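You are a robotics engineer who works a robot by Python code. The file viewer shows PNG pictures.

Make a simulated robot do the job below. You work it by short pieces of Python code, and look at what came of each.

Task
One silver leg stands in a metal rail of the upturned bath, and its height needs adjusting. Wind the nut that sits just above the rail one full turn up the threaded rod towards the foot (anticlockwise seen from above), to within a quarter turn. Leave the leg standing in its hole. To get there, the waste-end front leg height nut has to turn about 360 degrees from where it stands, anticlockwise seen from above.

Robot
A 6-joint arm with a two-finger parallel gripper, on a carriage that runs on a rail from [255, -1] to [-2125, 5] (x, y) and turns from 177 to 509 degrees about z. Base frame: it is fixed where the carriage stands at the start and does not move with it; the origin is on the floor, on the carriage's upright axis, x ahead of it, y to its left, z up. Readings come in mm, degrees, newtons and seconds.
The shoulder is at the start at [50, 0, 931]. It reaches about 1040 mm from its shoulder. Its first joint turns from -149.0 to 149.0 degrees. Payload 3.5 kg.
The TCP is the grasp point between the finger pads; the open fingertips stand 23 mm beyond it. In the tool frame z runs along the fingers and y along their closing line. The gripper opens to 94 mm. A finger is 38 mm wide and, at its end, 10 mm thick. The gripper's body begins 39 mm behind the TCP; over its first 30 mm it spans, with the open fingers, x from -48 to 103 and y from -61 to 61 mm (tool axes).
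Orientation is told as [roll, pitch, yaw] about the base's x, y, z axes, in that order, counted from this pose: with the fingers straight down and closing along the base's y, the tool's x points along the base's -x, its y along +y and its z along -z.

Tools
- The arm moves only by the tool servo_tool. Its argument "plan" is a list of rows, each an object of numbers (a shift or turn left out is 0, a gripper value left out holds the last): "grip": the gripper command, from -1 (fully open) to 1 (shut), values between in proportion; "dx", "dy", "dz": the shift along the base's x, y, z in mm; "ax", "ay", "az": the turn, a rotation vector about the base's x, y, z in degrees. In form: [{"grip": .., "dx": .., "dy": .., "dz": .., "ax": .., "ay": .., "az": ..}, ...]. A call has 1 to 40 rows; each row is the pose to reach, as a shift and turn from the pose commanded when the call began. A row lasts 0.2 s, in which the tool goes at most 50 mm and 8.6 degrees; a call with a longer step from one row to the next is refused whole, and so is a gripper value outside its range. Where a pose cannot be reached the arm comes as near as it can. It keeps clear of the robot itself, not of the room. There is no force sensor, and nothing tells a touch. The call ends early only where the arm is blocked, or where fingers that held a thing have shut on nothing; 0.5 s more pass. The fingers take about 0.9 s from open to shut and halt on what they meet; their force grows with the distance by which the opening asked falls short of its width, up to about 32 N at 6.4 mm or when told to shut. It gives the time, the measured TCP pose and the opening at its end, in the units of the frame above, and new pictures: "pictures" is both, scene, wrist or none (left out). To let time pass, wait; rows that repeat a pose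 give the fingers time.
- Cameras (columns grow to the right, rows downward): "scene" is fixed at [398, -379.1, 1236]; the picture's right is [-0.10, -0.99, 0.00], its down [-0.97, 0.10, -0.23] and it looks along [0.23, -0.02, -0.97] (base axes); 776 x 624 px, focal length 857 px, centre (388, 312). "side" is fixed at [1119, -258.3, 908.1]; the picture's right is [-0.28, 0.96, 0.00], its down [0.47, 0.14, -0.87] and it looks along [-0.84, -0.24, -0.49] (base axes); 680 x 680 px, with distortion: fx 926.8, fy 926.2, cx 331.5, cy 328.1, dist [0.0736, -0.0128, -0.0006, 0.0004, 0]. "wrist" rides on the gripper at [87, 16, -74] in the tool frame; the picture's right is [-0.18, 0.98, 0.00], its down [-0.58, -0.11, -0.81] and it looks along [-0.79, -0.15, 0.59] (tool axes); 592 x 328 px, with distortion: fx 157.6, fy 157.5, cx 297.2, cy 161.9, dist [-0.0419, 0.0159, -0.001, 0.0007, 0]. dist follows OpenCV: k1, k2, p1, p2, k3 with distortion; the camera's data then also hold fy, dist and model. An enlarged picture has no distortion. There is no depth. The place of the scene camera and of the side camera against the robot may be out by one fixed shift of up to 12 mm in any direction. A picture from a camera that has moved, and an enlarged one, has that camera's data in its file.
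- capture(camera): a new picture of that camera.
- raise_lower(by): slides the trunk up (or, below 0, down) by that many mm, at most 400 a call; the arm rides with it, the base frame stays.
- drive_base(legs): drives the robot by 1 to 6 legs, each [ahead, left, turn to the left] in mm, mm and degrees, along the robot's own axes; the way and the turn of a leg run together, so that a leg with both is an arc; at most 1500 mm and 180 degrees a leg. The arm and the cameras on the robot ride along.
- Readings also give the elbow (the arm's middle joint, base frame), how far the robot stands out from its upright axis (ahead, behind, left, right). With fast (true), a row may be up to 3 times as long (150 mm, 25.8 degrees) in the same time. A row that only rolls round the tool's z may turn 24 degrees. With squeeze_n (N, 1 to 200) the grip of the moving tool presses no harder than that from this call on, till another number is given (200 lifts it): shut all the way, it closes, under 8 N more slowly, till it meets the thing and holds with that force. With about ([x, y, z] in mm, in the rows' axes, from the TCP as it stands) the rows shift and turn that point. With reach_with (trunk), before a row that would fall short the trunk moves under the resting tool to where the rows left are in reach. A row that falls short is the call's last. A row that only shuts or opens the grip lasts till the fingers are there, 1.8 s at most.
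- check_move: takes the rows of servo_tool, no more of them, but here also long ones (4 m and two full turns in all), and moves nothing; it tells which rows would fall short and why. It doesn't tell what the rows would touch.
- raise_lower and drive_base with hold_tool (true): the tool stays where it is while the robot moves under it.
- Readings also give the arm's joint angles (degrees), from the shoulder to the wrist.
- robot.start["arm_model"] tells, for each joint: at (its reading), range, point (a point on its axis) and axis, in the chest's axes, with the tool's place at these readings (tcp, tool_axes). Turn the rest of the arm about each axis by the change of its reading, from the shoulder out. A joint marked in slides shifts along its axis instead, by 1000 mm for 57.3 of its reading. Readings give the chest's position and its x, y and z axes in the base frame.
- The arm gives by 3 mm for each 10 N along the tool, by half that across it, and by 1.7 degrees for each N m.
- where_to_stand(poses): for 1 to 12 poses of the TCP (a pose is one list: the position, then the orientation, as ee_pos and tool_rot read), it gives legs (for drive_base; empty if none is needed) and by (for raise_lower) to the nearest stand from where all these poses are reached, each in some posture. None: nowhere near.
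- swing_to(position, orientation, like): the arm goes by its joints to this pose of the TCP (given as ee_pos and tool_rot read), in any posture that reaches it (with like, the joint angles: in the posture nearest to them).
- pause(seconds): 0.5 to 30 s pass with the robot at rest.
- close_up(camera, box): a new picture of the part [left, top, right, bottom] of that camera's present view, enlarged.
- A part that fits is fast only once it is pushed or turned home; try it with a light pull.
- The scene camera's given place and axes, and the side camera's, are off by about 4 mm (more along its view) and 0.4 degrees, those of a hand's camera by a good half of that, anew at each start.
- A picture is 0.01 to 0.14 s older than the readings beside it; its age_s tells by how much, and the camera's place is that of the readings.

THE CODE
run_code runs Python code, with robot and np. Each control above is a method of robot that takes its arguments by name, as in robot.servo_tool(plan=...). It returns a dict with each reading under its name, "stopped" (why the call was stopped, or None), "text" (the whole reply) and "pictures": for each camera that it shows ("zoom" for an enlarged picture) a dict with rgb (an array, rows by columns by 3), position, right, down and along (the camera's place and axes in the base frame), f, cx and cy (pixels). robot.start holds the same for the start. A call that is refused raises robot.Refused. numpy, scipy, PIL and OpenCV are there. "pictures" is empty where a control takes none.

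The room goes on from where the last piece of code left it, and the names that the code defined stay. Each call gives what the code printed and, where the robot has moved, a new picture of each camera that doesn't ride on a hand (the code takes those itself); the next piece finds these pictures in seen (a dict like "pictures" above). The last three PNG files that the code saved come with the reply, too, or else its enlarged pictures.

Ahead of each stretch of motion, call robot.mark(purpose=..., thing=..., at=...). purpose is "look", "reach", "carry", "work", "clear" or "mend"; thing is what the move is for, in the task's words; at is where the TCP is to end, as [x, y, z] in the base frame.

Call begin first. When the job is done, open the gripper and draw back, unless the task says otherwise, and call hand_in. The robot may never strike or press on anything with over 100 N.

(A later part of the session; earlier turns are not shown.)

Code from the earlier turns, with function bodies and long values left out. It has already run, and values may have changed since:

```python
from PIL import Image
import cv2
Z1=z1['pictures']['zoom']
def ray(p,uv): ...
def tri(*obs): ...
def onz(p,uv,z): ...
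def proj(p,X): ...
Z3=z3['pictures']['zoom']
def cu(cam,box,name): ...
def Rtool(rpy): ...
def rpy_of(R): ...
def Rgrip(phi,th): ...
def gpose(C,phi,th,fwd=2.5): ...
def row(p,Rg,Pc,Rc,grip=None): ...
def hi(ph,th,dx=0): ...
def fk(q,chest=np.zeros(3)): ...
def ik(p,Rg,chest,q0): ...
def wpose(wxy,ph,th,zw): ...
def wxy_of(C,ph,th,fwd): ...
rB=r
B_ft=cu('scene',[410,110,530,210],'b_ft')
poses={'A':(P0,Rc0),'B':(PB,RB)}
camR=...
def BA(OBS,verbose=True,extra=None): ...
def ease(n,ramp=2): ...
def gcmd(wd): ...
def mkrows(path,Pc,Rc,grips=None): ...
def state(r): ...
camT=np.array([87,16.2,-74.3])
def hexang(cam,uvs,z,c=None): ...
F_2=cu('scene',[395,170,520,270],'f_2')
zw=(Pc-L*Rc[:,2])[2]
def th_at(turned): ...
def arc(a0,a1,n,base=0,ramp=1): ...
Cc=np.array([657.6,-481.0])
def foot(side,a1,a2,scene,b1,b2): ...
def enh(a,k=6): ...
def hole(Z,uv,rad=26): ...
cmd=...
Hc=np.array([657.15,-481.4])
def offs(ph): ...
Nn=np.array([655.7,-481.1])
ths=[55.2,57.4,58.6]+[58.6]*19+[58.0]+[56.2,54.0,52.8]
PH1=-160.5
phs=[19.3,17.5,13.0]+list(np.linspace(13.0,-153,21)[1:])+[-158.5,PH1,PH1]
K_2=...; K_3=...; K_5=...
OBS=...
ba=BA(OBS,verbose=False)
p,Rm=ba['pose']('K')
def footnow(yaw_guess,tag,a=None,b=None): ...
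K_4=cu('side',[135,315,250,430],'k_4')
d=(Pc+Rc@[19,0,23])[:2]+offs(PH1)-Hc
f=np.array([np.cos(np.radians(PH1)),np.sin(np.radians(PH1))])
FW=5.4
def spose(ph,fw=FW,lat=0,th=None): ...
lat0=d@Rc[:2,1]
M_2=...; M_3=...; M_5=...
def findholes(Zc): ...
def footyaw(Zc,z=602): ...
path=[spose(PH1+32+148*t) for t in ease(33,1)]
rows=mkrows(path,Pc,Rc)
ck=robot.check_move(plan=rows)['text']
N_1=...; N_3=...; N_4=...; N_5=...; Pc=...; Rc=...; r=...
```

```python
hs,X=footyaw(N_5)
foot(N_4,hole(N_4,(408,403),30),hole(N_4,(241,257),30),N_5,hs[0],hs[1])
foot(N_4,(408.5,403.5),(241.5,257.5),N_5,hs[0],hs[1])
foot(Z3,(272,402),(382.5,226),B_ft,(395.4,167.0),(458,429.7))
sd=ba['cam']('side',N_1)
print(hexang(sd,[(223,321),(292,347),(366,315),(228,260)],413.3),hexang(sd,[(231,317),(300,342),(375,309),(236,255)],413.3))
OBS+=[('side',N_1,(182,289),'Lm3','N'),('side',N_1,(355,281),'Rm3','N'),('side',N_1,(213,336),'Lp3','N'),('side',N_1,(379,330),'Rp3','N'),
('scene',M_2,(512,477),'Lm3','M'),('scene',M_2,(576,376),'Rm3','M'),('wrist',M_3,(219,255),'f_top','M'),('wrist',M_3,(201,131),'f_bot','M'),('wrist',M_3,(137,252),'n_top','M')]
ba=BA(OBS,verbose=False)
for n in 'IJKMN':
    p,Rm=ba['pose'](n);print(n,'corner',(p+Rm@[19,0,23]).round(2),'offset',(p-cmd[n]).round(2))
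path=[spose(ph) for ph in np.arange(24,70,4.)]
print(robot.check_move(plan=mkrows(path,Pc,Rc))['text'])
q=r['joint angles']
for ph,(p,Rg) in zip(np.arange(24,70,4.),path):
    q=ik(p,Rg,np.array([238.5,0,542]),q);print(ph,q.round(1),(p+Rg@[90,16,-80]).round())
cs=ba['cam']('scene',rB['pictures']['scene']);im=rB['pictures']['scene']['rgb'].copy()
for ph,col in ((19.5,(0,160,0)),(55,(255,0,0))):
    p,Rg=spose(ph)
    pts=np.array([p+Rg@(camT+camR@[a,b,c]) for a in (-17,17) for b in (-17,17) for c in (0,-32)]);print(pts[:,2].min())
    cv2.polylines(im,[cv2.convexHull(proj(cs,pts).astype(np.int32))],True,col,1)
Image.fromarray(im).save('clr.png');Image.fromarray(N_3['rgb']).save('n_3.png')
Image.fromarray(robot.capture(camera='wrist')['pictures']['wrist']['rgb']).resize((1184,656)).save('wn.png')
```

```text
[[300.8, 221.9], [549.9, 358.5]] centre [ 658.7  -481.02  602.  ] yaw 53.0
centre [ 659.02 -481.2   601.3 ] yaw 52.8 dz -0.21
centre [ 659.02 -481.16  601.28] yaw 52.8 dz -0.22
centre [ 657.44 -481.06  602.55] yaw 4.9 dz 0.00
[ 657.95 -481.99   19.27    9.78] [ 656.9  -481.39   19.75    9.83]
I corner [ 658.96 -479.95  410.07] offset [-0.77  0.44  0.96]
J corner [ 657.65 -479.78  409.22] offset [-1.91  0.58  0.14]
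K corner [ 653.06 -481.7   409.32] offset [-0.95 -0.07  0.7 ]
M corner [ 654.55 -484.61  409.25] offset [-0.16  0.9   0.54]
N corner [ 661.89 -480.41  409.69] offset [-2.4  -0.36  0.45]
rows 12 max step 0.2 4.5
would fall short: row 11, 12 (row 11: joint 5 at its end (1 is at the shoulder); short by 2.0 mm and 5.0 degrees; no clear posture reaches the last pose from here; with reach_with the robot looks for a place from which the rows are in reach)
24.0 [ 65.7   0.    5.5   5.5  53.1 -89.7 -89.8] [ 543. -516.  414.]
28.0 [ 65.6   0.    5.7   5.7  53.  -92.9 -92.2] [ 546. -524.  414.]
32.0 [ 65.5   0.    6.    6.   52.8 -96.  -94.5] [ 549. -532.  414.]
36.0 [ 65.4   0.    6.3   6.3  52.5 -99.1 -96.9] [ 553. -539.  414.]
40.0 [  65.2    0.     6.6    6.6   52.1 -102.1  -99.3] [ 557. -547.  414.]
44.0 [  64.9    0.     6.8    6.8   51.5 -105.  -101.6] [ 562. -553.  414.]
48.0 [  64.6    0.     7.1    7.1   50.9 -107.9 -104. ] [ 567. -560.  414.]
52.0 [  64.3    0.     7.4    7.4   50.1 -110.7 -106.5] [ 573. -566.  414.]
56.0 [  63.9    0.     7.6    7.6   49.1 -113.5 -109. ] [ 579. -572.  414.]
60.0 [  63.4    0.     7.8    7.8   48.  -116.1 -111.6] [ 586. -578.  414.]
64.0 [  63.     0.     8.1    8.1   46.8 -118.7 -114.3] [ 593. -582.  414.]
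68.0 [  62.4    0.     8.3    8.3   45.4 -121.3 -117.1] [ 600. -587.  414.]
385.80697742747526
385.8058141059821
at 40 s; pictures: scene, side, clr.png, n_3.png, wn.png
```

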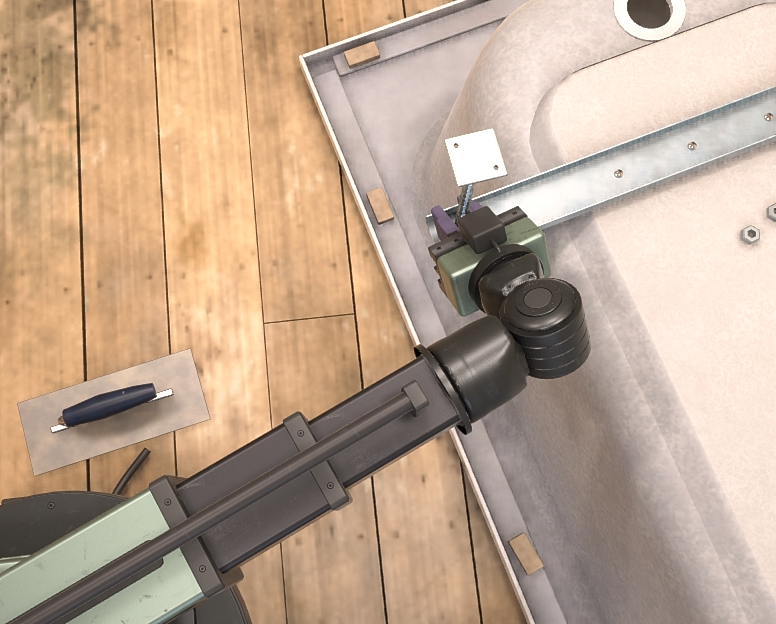

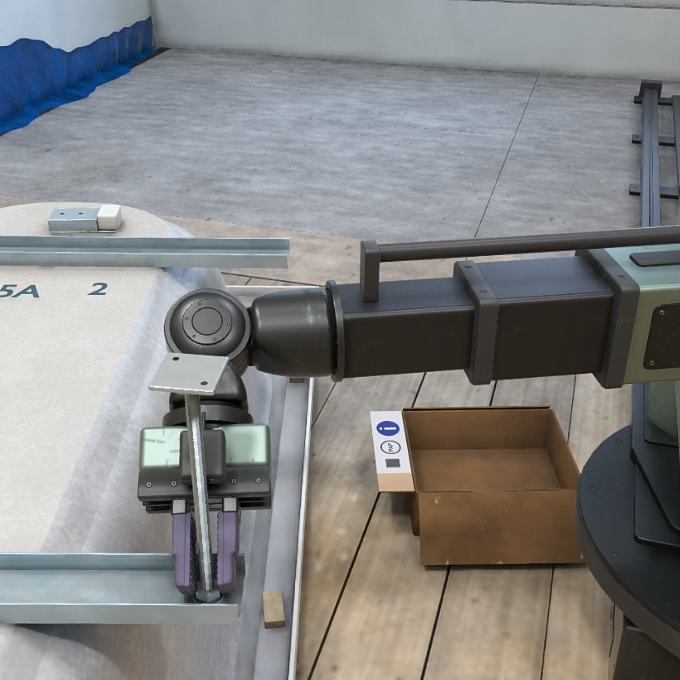

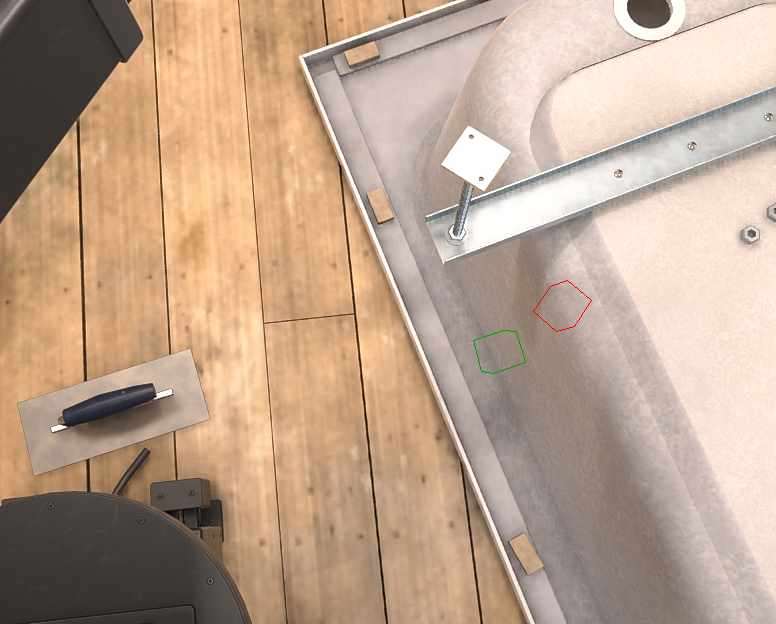

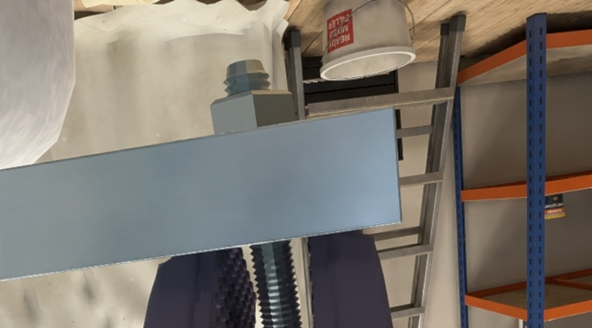

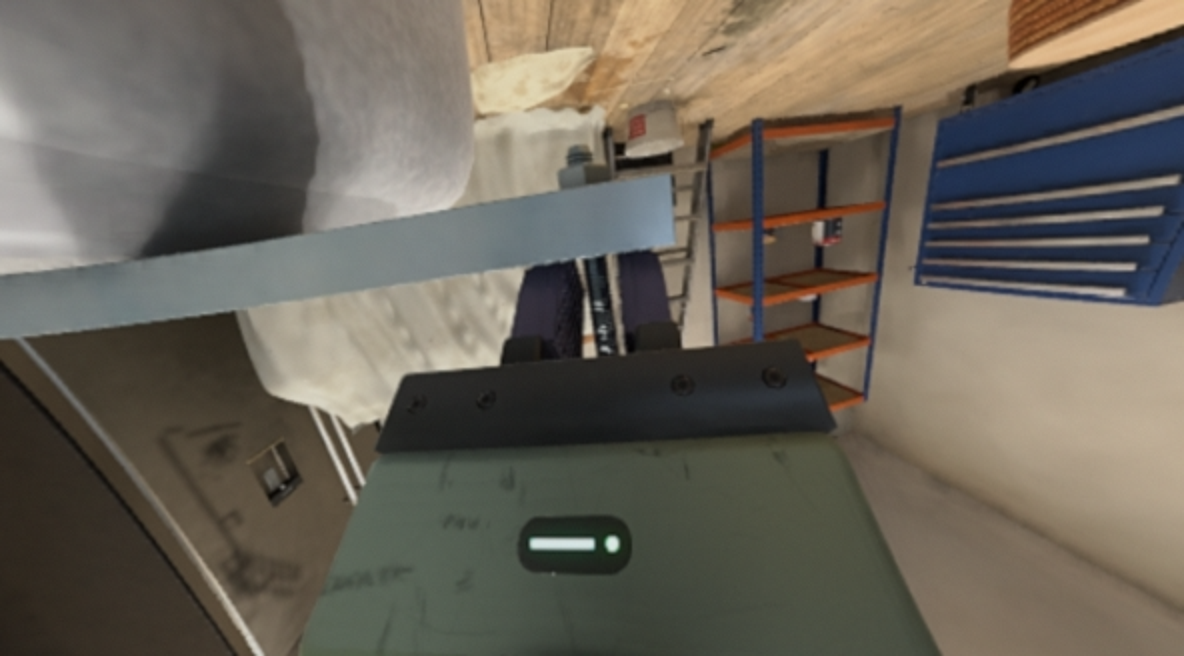

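```python
path=[spose(19.5+28*t,fw=FW+0.4*min(1,3*t)) for t in ease(8,1)]
rows=mkrows(path,Pc,Rc)
ck=robot.check_move(plan=rows)['text'];print(ck)
def shots(n):
    o={}
    o[3]=cu('wrist',[215,55,395,155],n+'_3')
    o[4]=cu('side',[135,315,250,430],n+'_4')
    o[2]=cu('scene',[395,170,520,270],n+'_2')
    o[5]=cu('scene',[410,110,530,210],n+'_5')
    o[1]=cu('side',[160,540,270,650],n+'_1')
    footyaw(o[5],601.2);return o
if ck.startswith('every'):
    robot.mark(purpose='work',thing='waste-end front leg height nut',at=path[-1][0].round().tolist())
    r=robot.servo_tool(plan=rows);print(r['text']);Pc,Rc=path[-1];print(Pc)
    poses['O']=state(r);cmd['O']=Pc.copy();O=shots('o')
```

```text
rows 8 max step 0.2 4.0
every row is in reach
clock: 41.9
ee_pos: [656.0, -483.1, 438.7]
tool_rot: [0.4, -53.0, 47.1]
grip_width: 17.9
joint angles: [64.5, 0.0, 7.1, 7.1, 50.7, -107.6, -103.6]
elbow: [521.8, -492.1, 544.8]
joints allow a turn about the tool's z of: [80.0, -60.0]
trunk travel left (down, up): [-67.0, 903.0]
robot x, y, heading: [237.7, -1.1, -0.0]
stands out: [454.0, 2573.0, 220.0, 644.0]
chest position: [237.5, 0.9, 542.3]
chest axes: [[1.0, -0.0031, 0.0001], [0.0031, 1.0, 0.0001], [-0.0001, -0.0001, 1.0]]
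[ 658.45705246 -482.78685186  438.31378412]
phi 47.42 th 53.00 ytilt 0.24 corner [ 660.6 -477.9  409.7] wrist [ 563.4 -584.5  542.2] w 17.9 [64.5, 0.0, 7.1, 7.1, 50.7, -107.6, -103.6] None
[[281.5, 227.1], [543.0, 340.0]] centre [ 660.16 -479.59  601.2 ] yaw 58.7
at 42 s; pictures: scene, side, o_2.png, o_5.png, o_1.png
```

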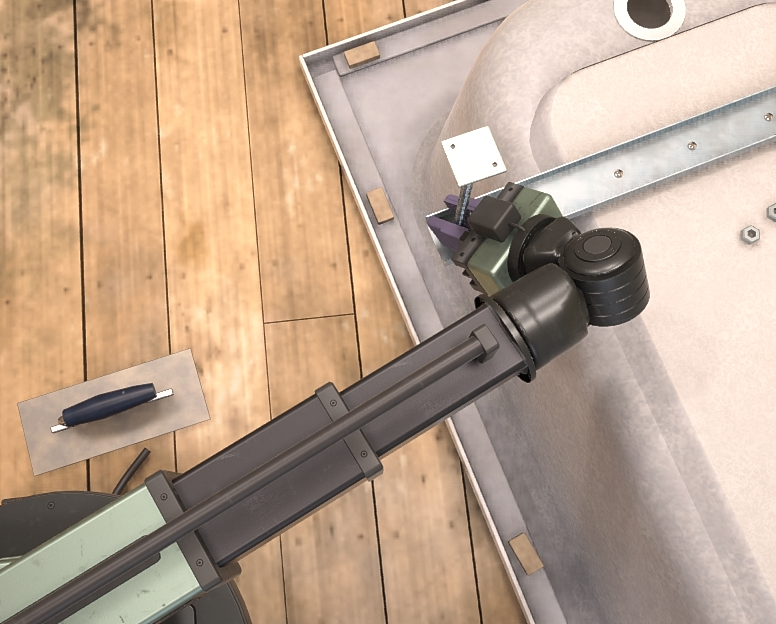

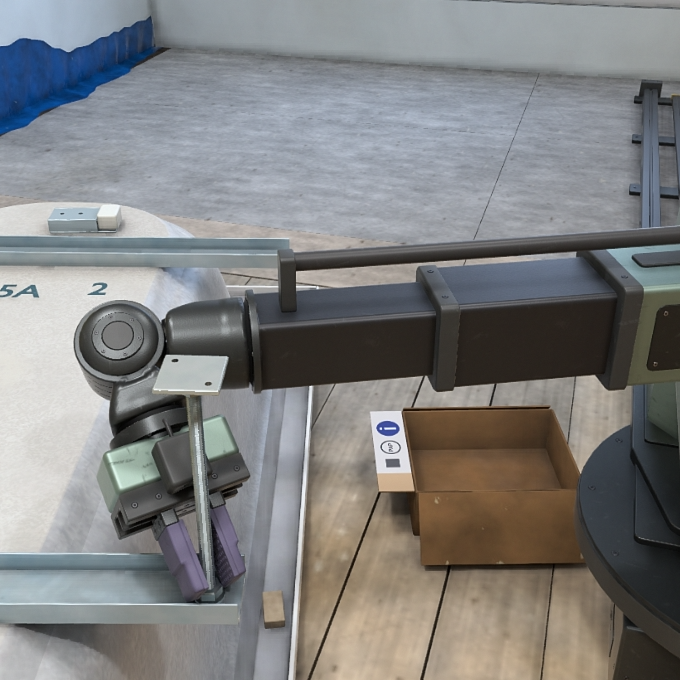

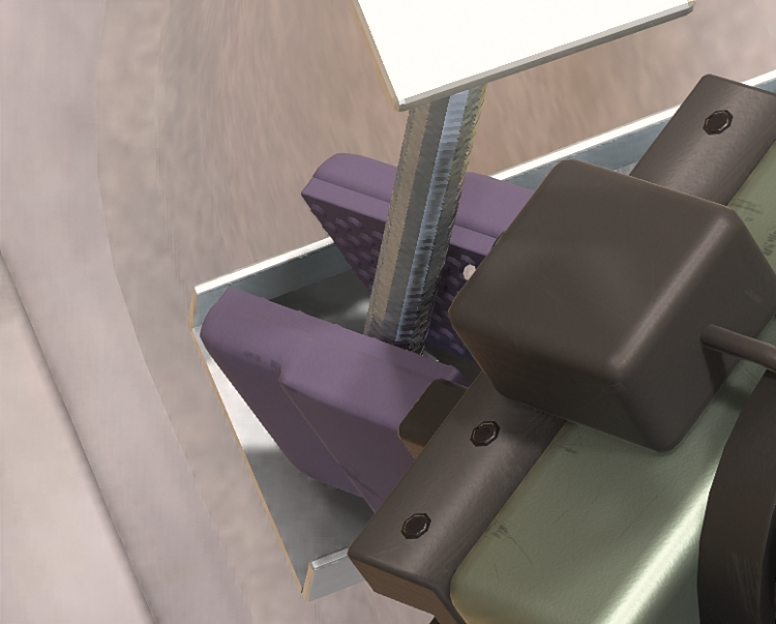

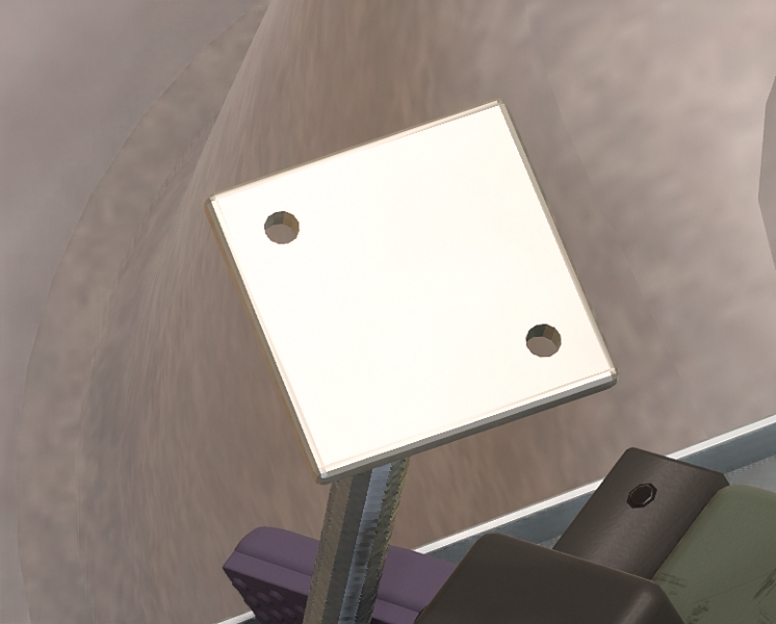

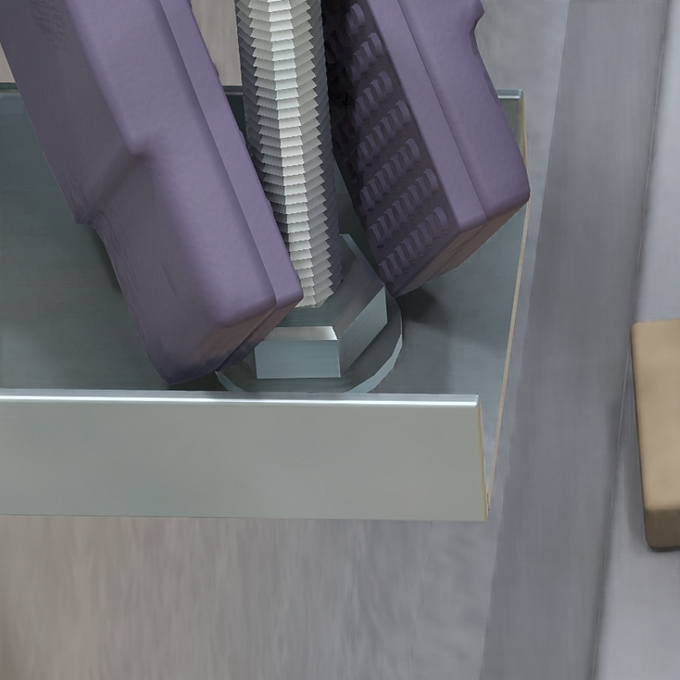

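```python
OBS+=[('side',O[1],(304,297),'Lm3','O'),('side',O[1],(461,233),'Rm3','O'),('side',O[1],(392,297),'Rp3','O'),('scene',O[2],(230,287),'Rm3','O'),('scene',O[2],(301,193),'Lm3','O')]
ba=BA(OBS,verbose=False)
sd=ba['cam']('side',O[1])
nO=hexang(sd,[(255,341),(339,340),(385,286),(347,234)],413.3);n0=hexang(sd,[(231,317),(300,342),(375,309),(379,249),(236,255)],413.3)
nN=hexang(sd,[(223,321),(292,347),(366,315),(228,260)],413.3);nI=hexang(sd,[(238,307),(307,333),(382,301),(243,246)],413.3)
print(n0,nI,nN,nO)
for n,nn in (('I',nI),('J',nI),('N',nN),('O',nO)):
    p,Rm=ba['pose'](n);c=p+Rm@[19,0,23];f=Rm[:2,2]/np.linalg.norm(Rm[:2,2]);d=c[:2]-nn[:2]
    print(n,'corner',c.round(2),'offset',(p-cmd[n]).round(2),'fwd %.2f lat %.2f'%(d@f,d@Rm[:2,1]))
Image.fromarray(O[3]['rgb']).save('o_3.png')
```

```text
[ 657.05 -481.22   19.65    9.85] [ 655.47 -480.97   19.24    9.85] [ 658.11 -481.85   19.3     9.78] [ 658.   -481.25   48.43    9.89]
I corner [ 659.   -479.86  410.11] offset [-0.73  0.53  0.99] fwd 3.70 lat -0.13
J corner [ 657.66 -479.7   409.25] offset [-1.89  0.66  0.17] fwd 2.49 lat 0.47
N corner [ 661.87 -480.36  409.68] offset [-2.42 -0.31  0.44] fwd 4.05 lat 0.17
O corner [ 660.56 -478.39  409.44] offset [-2.49 -0.79  0.14] fwd 3.83 lat 0.05
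at 42 s; pictures: o_3.png
```

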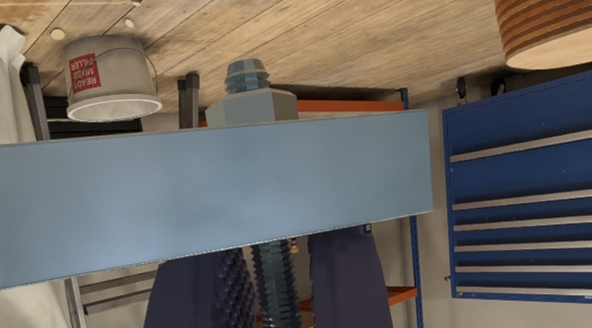

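```python
Cb=np.array([656.9,-481.3])-np.array([-1.9,0.45])
def bpose(ph,th=53.25,c=None):return wpose(wxy_of(Cb if c is None else c,ph,th,3.9),ph,th,zw)
path=[bpose(47.5)]+[bpose(47.5-20*t) for t in ease(6,2)]
rows=mkrows(path,Pc,Rc)
ck=robot.check_move(plan=rows)['text'];print(ck)
if ck.startswith('every'):
    robot.mark(purpose='mend',thing='silver leg',at=path[-1][0].round().tolist())
    r=robot.servo_tool(plan=rows);print(r['text']);Pc,Rc=path[-1];print(Pc)
    poses['P']=state(r);cmd['P']=Pc.copy();PP=shots('p')
```

```text
rows 7 max step 2.2 5.0
every row is in reach
clock: 43.7
ee_pos: [654.9, -483.9, 440.1]
tool_rot: [0.5, -53.5, 27.2]
grip_width: 17.9
joint angles: [65.7, 0.0, 5.7, 5.7, 53.4, -93.0, -91.9]
elbow: [490.8, -458.0, 540.1]
joints allow a turn about the tool's z of: [260.0, -80.0]
trunk travel left (down, up): [-67.0, 903.0]
robot x, y, heading: [237.8, -1.1, -0.0]
stands out: [453.0, 2573.0, 220.0, 603.0]
chest position: [237.2, 0.1, 542.0]
chest axes: [[1.0, -0.003, -0.0001], [0.003, 1.0, 0.0001], [0.0001, -0.0001, 1.0]]
[ 655.99645122 -483.20943512  438.70090326]
phi 27.60 th 53.50 ytilt 0.30 corner [ 661.2 -480.4  411.1] wrist [ 532.6 -548.4  542.4] w 17.9 [65.7, 0.0, 5.7, 5.7, 53.4, -93.0, -91.9] None
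[[327.1, 198.5], [534.5, 387.7]] centre [ 658.66 -481.74  601.2 ] yaw 38.7
at 44 s; pictures: scene, side, p_2.png, p_5.png, p_1.png
```

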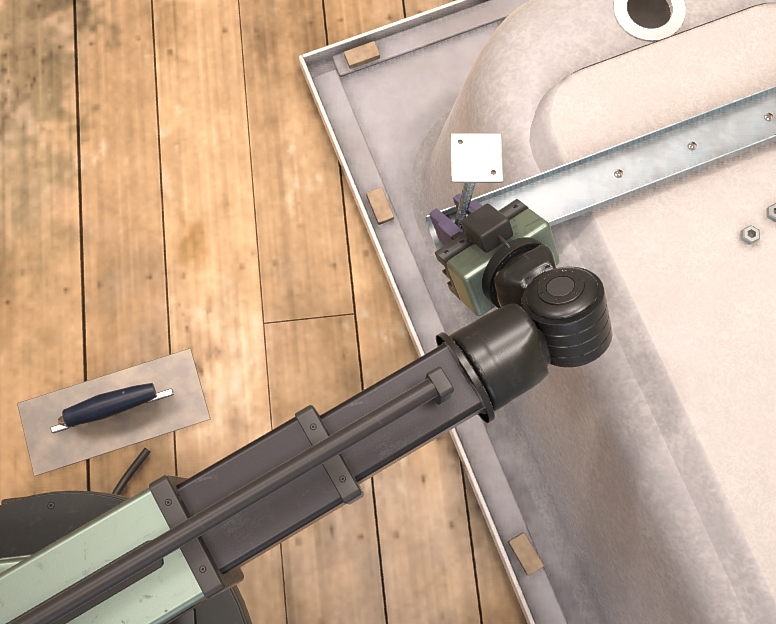

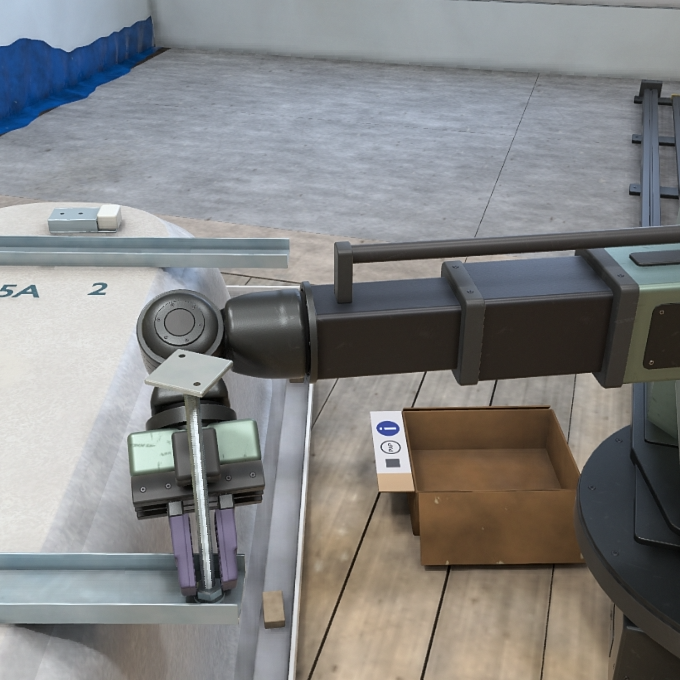

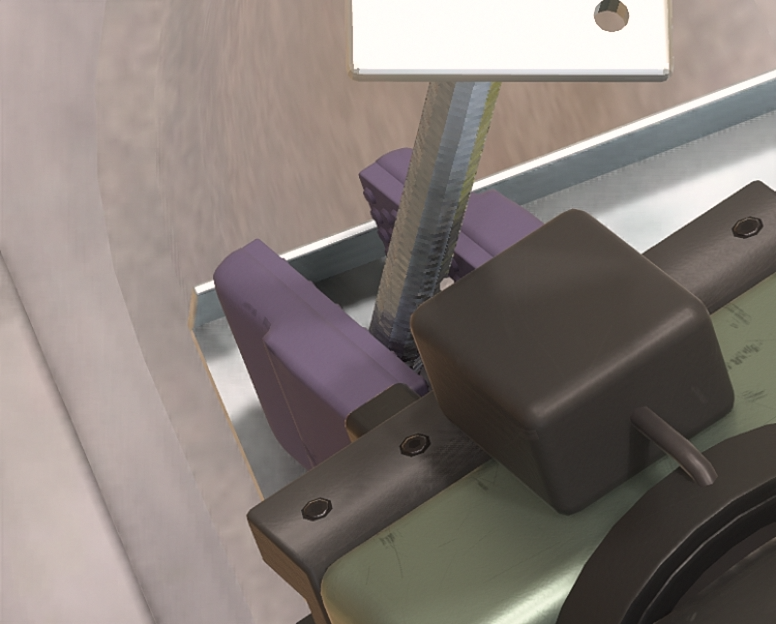

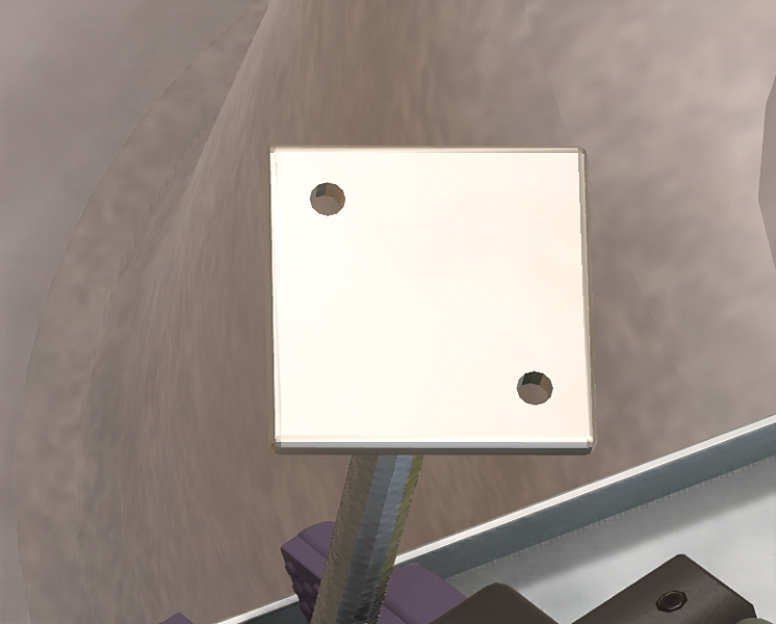

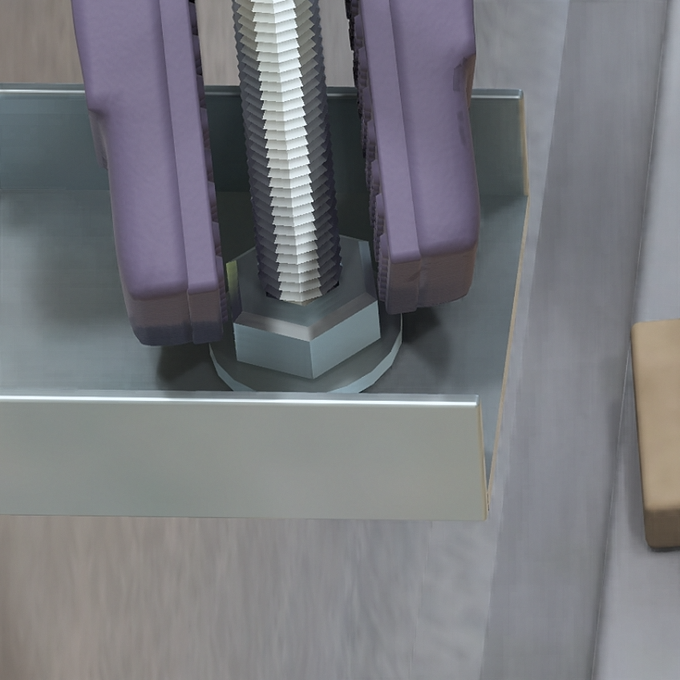

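```python
OBS+=[('side',PP[1],(218,291),'Lm3','P'),('side',PP[1],(391,261),'Rm3','P'),('side',PP[1],(223,339),'Lp3','P'),('side',PP[1],(388,315),'Rp3','P'),('scene',PP[2],(258,239),'Rm3','P'),('scene',PP[2],(359,175),'Lm3','P')]
ba=BA(OBS,verbose=False)
p,Rm=ba['pose']('P');c=p+Rm@[19,0,23];f=Rm[:2,2]/np.linalg.norm(Rm[:2,2]);nP=c[:2]-3.9*f
print('corner',c.round(2),'offset',(p-cmd['P']).round(2),'nut',nP.round(2))
for z in (413.3,413.9):print(hexang(ba['cam']('side',PP[1]),[(234,322),(310,342),(377,302),(227,264),(369,241)],z))
corr=np.clip(np.array([657.0,-481.25])-nP,-.5,.5);print(corr)
ts=ease(9,2)
path=[bpose(27.5-33.5*t,th=53.25+0.3*max(0,(t-.7)/.3),c=Cb+corr*min(1,3*t)) for t in ts]
rows=mkrows(path,Pc,Rc)
ck=robot.check_move(plan=rows)['text'];print(ck)
if ck.startswith('every'):
    robot.mark(purpose='mend',thing='silver leg',at=path[-1][0].round().tolist())
    r=robot.servo_tool(plan=rows);print(r['text']);Pc,Rc=path[-1];print(Pc);Cb=Cb+corr
    poses['Q']=state(r);cmd['Q']=Pc.copy();Q=shots('q');Image.fromarray(Q[4]['rgb']).save('q_4b.png')
```

```text
corner [ 660.9  -479.76  410.1 ] offset [-1.39 -0.01  0.35] nut [ 657.46 -481.58]
[ 657.06 -481.71   27.95    9.85]
[ 657.61 -481.44   27.95    9.84]
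[-0.45563125  0.32936931]
rows 9 max step 0.5 4.8
every row is in reach
clock: 45.8
ee_pos: [654.3, -481.5, 439.6]
tool_rot: [0.2, -53.6, -6.2]
grip_width: 17.9
joint angles: [63.7, 0.0, 3.4, 3.4, 49.1, -64.7, -69.5]
elbow: [474.3, -376.3, 541.4]
joints allow a turn about the tool's z of: [240.0, -100.0]
trunk travel left (down, up): [-67.0, 903.0]
robot x, y, heading: [237.8, -1.1, -0.0]
stands out: [449.0, 2573.0, 220.0, 526.0]
chest position: [237.2, 0.1, 542.0]
chest axes: [[1.0, -0.003, -0.0001], [0.003, 1.0, 0.0001], [0.0001, -0.0001, 1.0]]
[ 655.05017467 -481.07439694  439.42391174]
phi -6.04 th 53.60 ytilt 0.12 corner [ 661.5 -482.2  410.7] wrist [ 516.6 -467.1  541.7] w 17.9 [63.7, 0.0, 3.4, 3.4, 49.1, -64.7, -69.5] None
[[392.7, 165.9], [467.8, 425.8]] centre [ 658.4  -481.69  601.2 ] yaw 7.5
at 46 s; pictures: scene, side, q_5.png, q_1.png, q_4b.png
```

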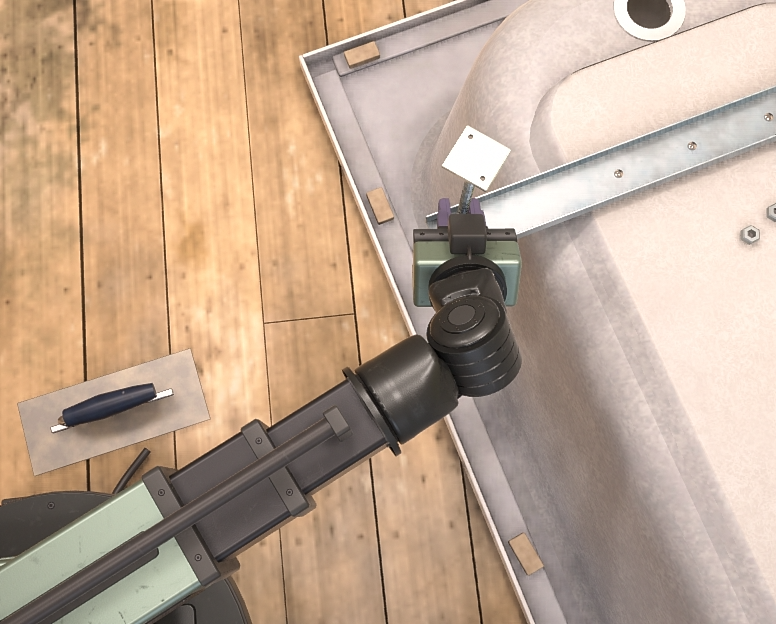

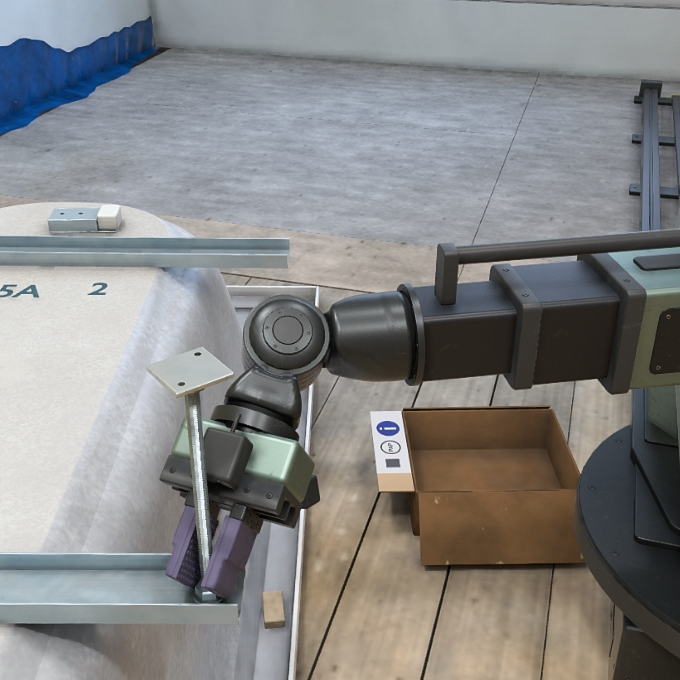

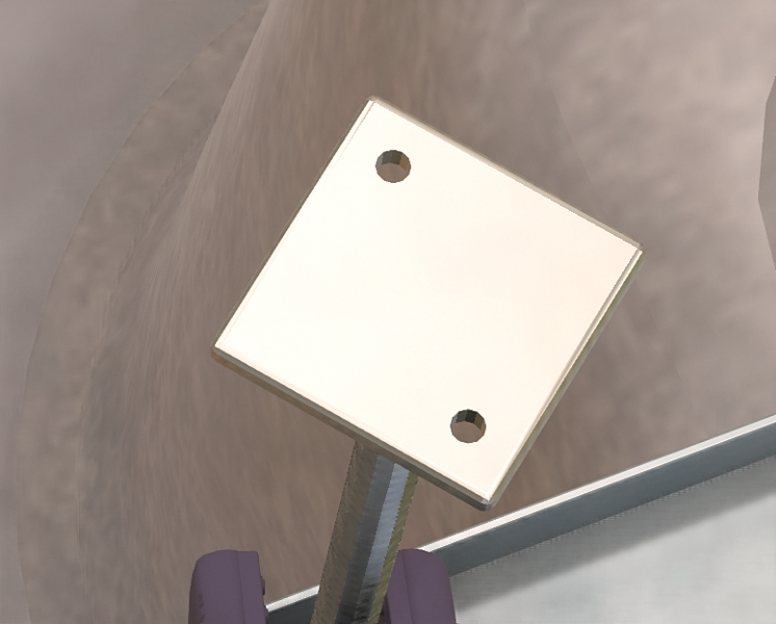

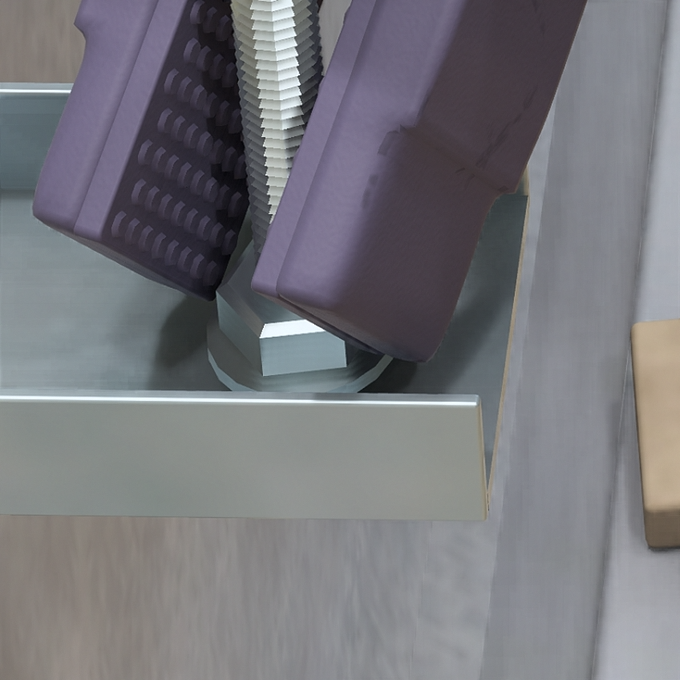

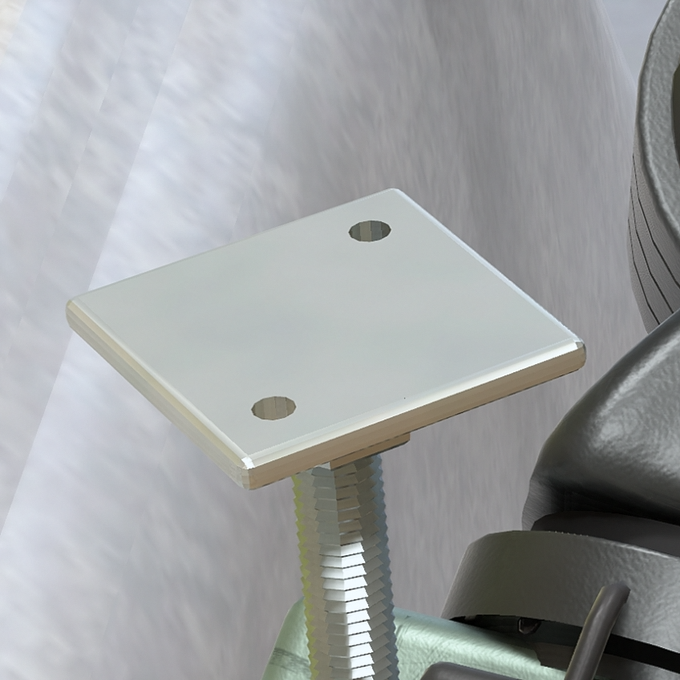

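```python
hs,X=footyaw(Q[5]);foot(Q[4],(273.5,408),(369.5,231),Q[5],hs[0],hs[1]);foot(Z3,(272,402),(382.5,226),B_ft,(395.4,167.0),(458,429.7))
path=[bpose(-6,th=53.0,c=Cb+[-.2,.1]),bpose(-6,th=52.5,c=Cb+[-.2,.1])]
rows=mkrows(path,Pc,Rc)
robot.mark(purpose='mend',thing='silver leg',at=path[-1][0].round().tolist())
r=robot.servo_tool(plan=rows);print(r['text']);Pc,Rc=path[-1]
poses['R']=state(r);cmd['R']=Pc.copy();RR=shots('r');Image.fromarray(RR[4]['rgb']).save('r_4b.png')
```

```text
[[392.7, 165.9], [467.8, 425.8]] centre [ 658.07 -481.56  602.  ] yaw 7.5
centre [ 658.03 -481.59  602.14] yaw 7.5 dz 0.11
centre [ 657.54 -481.04  602.64] yaw 4.9 dz 0.03
rows 2 max step 1.3 0.6
clock: 46.5
ee_pos: [655.2, -481.0, 439.2]
tool_rot: [0.1, -53.1, -6.1]
grip_width: 17.9
joint angles: [63.7, 0.0, 3.4, 3.4, 48.5, -64.8, -69.3]
elbow: [474.3, -376.3, 541.4]
joints allow a turn about the tool's z of: [240.0, -100.0]
trunk travel left (down, up): [-67.0, 903.0]
robot x, y, heading: [237.8, -1.1, -0.0]
stands out: [448.0, 2573.0, 221.0, 526.0]
chest position: [237.1, 0.2, 542.2]
chest axes: [[1.0, -0.0029, 0.0002], [0.0029, 1.0, -0.0003], [-0.0002, 0.0003, 1.0]]
phi -6.02 th 53.10 ytilt 0.06 corner [ 662.1 -481.7  410.2] wrist [ 518.4 -466.7  542.5] w 17.9 [63.7, 0.0, 3.4, 3.4, 48.5, -64.8, -69.3] None
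[[391.6, 171.3], [466.0, 430.8]] centre [ 657.7 -481.4  601.2] yaw 7.4
at 47 s; pictures: scene, side, r_5.png, r_1.png, r_4b.png
```

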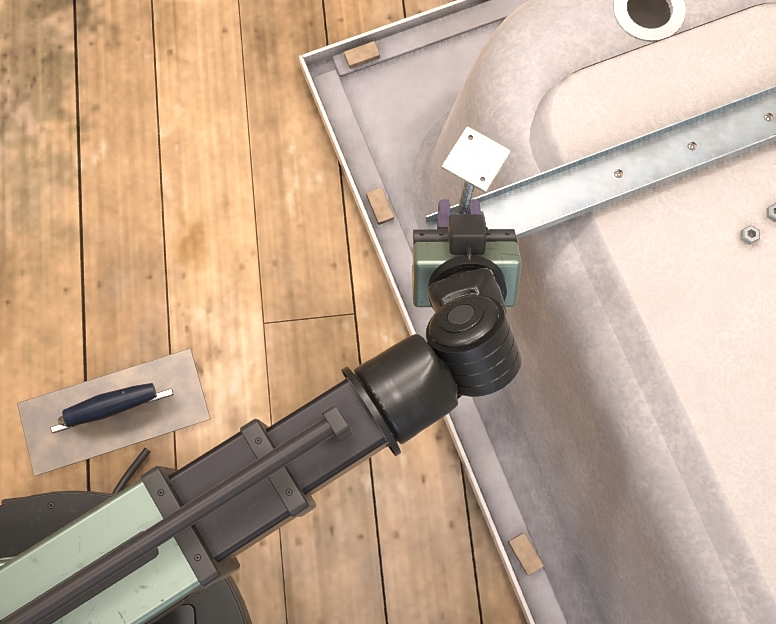

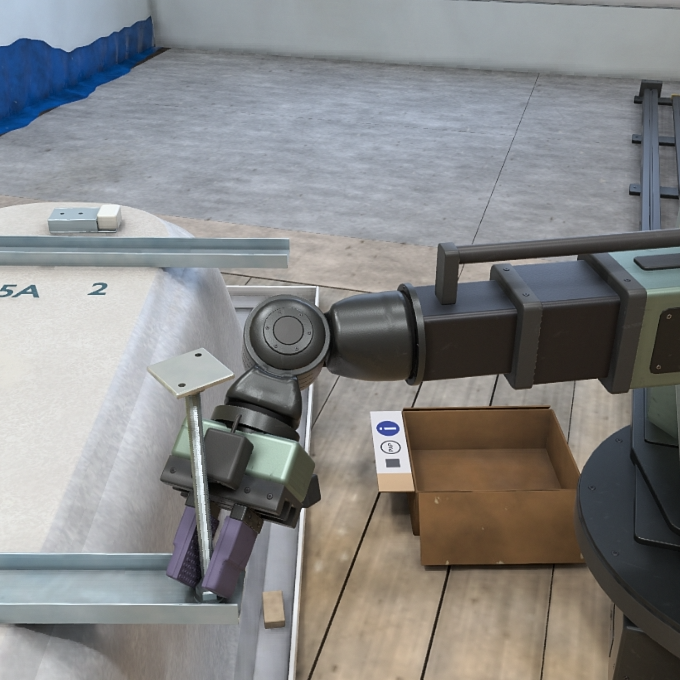

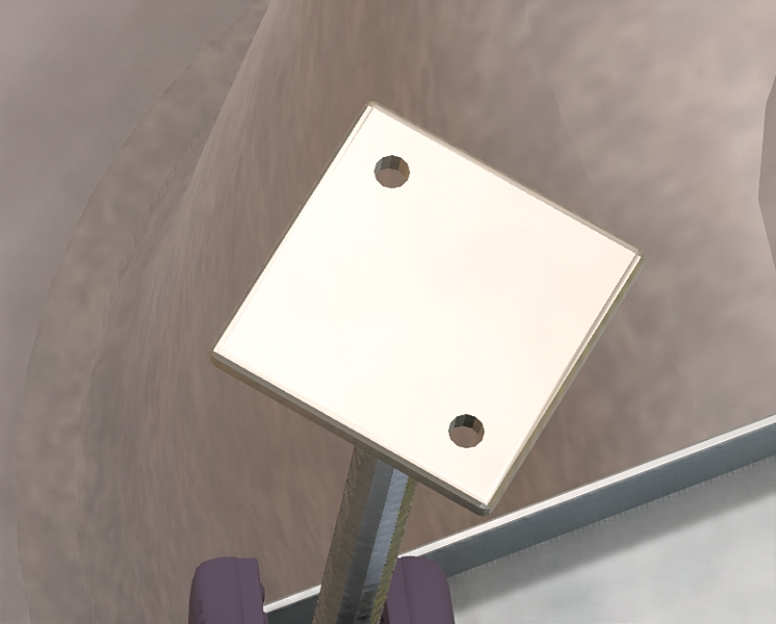

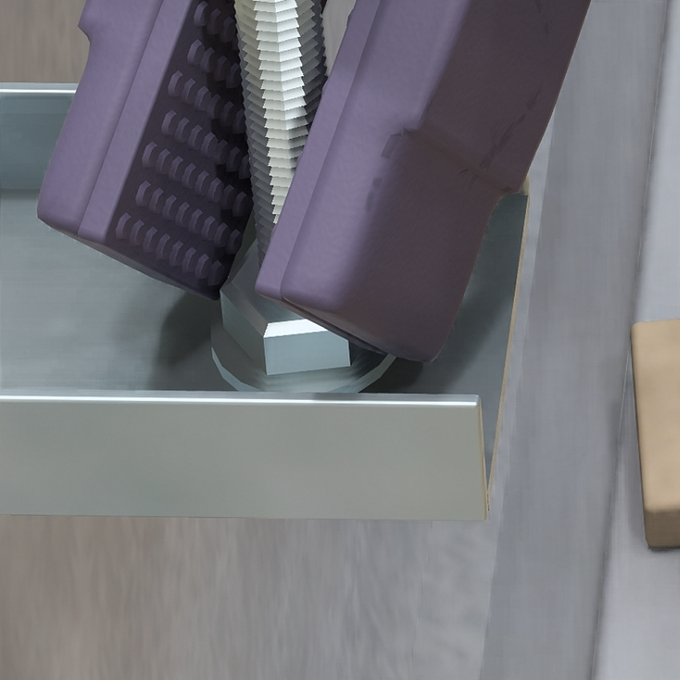

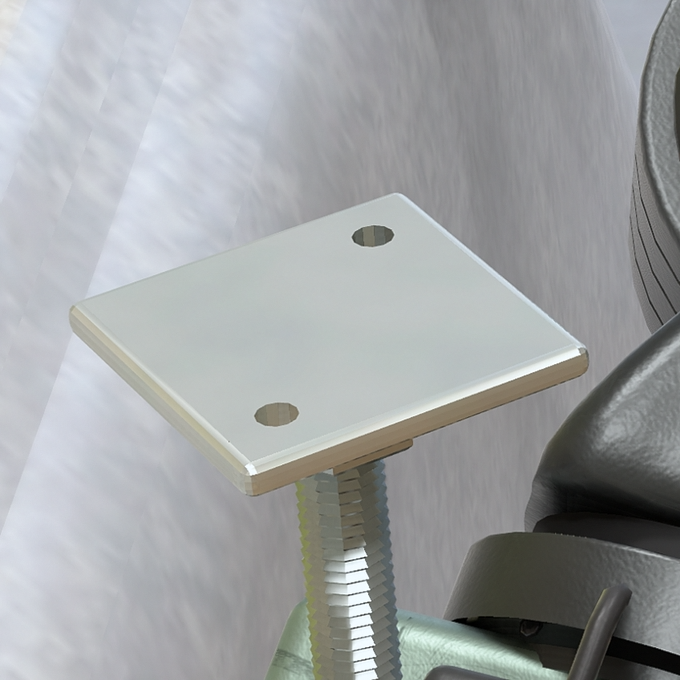

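```python
seq=[(52.5,3.9,25),(55,3.9,25),(58,3,25),(60,-4,25),(61,-22,40),(61.5,-48,70),(62,-75,94),(62,-95,94),(62,-103,94)]
path=[(Pc,Rc)]+[wpose(wxy_of(Cb,-6,th,fw),-6,th,zw) for th,fw,g in seq[1:]]
rows=mkrows(path,Pc,Rc,[gcmd(g) for _,_,g in seq]);rows[0]={'grip':gcmd(25)}
for p,Rg in path:print((p+Rg@[19,0,23]).round(1))
ck=robot.check_move(plan=rows)['text'];print(ck)
if ck.startswith('every'):
    robot.mark(purpose='clear',thing='waste-end front leg height nut',at=path[-1][0].round().tolist())
    r=robot.servo_tool(plan=rows);print(r['text']);Pc,Rc=path[-1]
    poses['S']=state(r);SS=shots('s')
    Image.fromarray(SS[2]['rgb']).save('s_2b.png');Image.fromarray(np.hstack([Z1['rgb'],SS[1]['rgb']])).save('s_1b.png');Image.fromarray(SS[4]['rgb']).save('s_4b.png')
```

```text
rows 9 max step 27.3 3.0
[ 662.  -481.7  407.8]
[ 662.2 -481.8  414.2]
[ 661.3 -481.7  422.2]
[ 654.4 -481.   427.7]
[ 636.5 -479.1  430.5]
[ 610.6 -476.4  431.9]
[ 583.8 -473.6  433.3]
[ 563.9 -471.5  433.3]
[ 555.9 -470.7  433.3]
every row is in reach
clock: 49.1
ee_pos: [544.8, -472.6, 462.2]
tool_rot: [0.0, -61.8, -6.0]
grip_width: 93.4
joint angles: [76.7, 0.0, 1.9, 1.9, 60.4, -73.1, -80.6]
elbow: [371.6, -357.6, 541.5]
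joints allow a turn about the tool's z of: [250.0, -90.0]
trunk travel left (down, up): [-67.0, 903.0]
robot x, y, heading: [237.8, -1.1, -0.0]
stands out: [343.0, 2573.0, 220.0, 532.0]
chest position: [238.6, -0.9, 543.0]
chest axes: [[1.0, -0.003, 0.0], [0.003, 1.0, 0.0], [0.0, 0.0, 1.0]]
phi -6.00 th 61.80 ytilt 0.00 corner [ 556.  -473.8  434.6] wrist [ 394.  -456.8  543.5] w 93.4 [76.7, 0.0, 1.9, 1.9, 60.4, -73.1, -80.6] None
[[390.2, 173.4], [464.7, 433.0]] centre [ 657.44 -481.19  601.2 ] yaw 7.5
at 49 s; pictures: scene, side, s_2b.png, s_1b.png, s_4b.png
```

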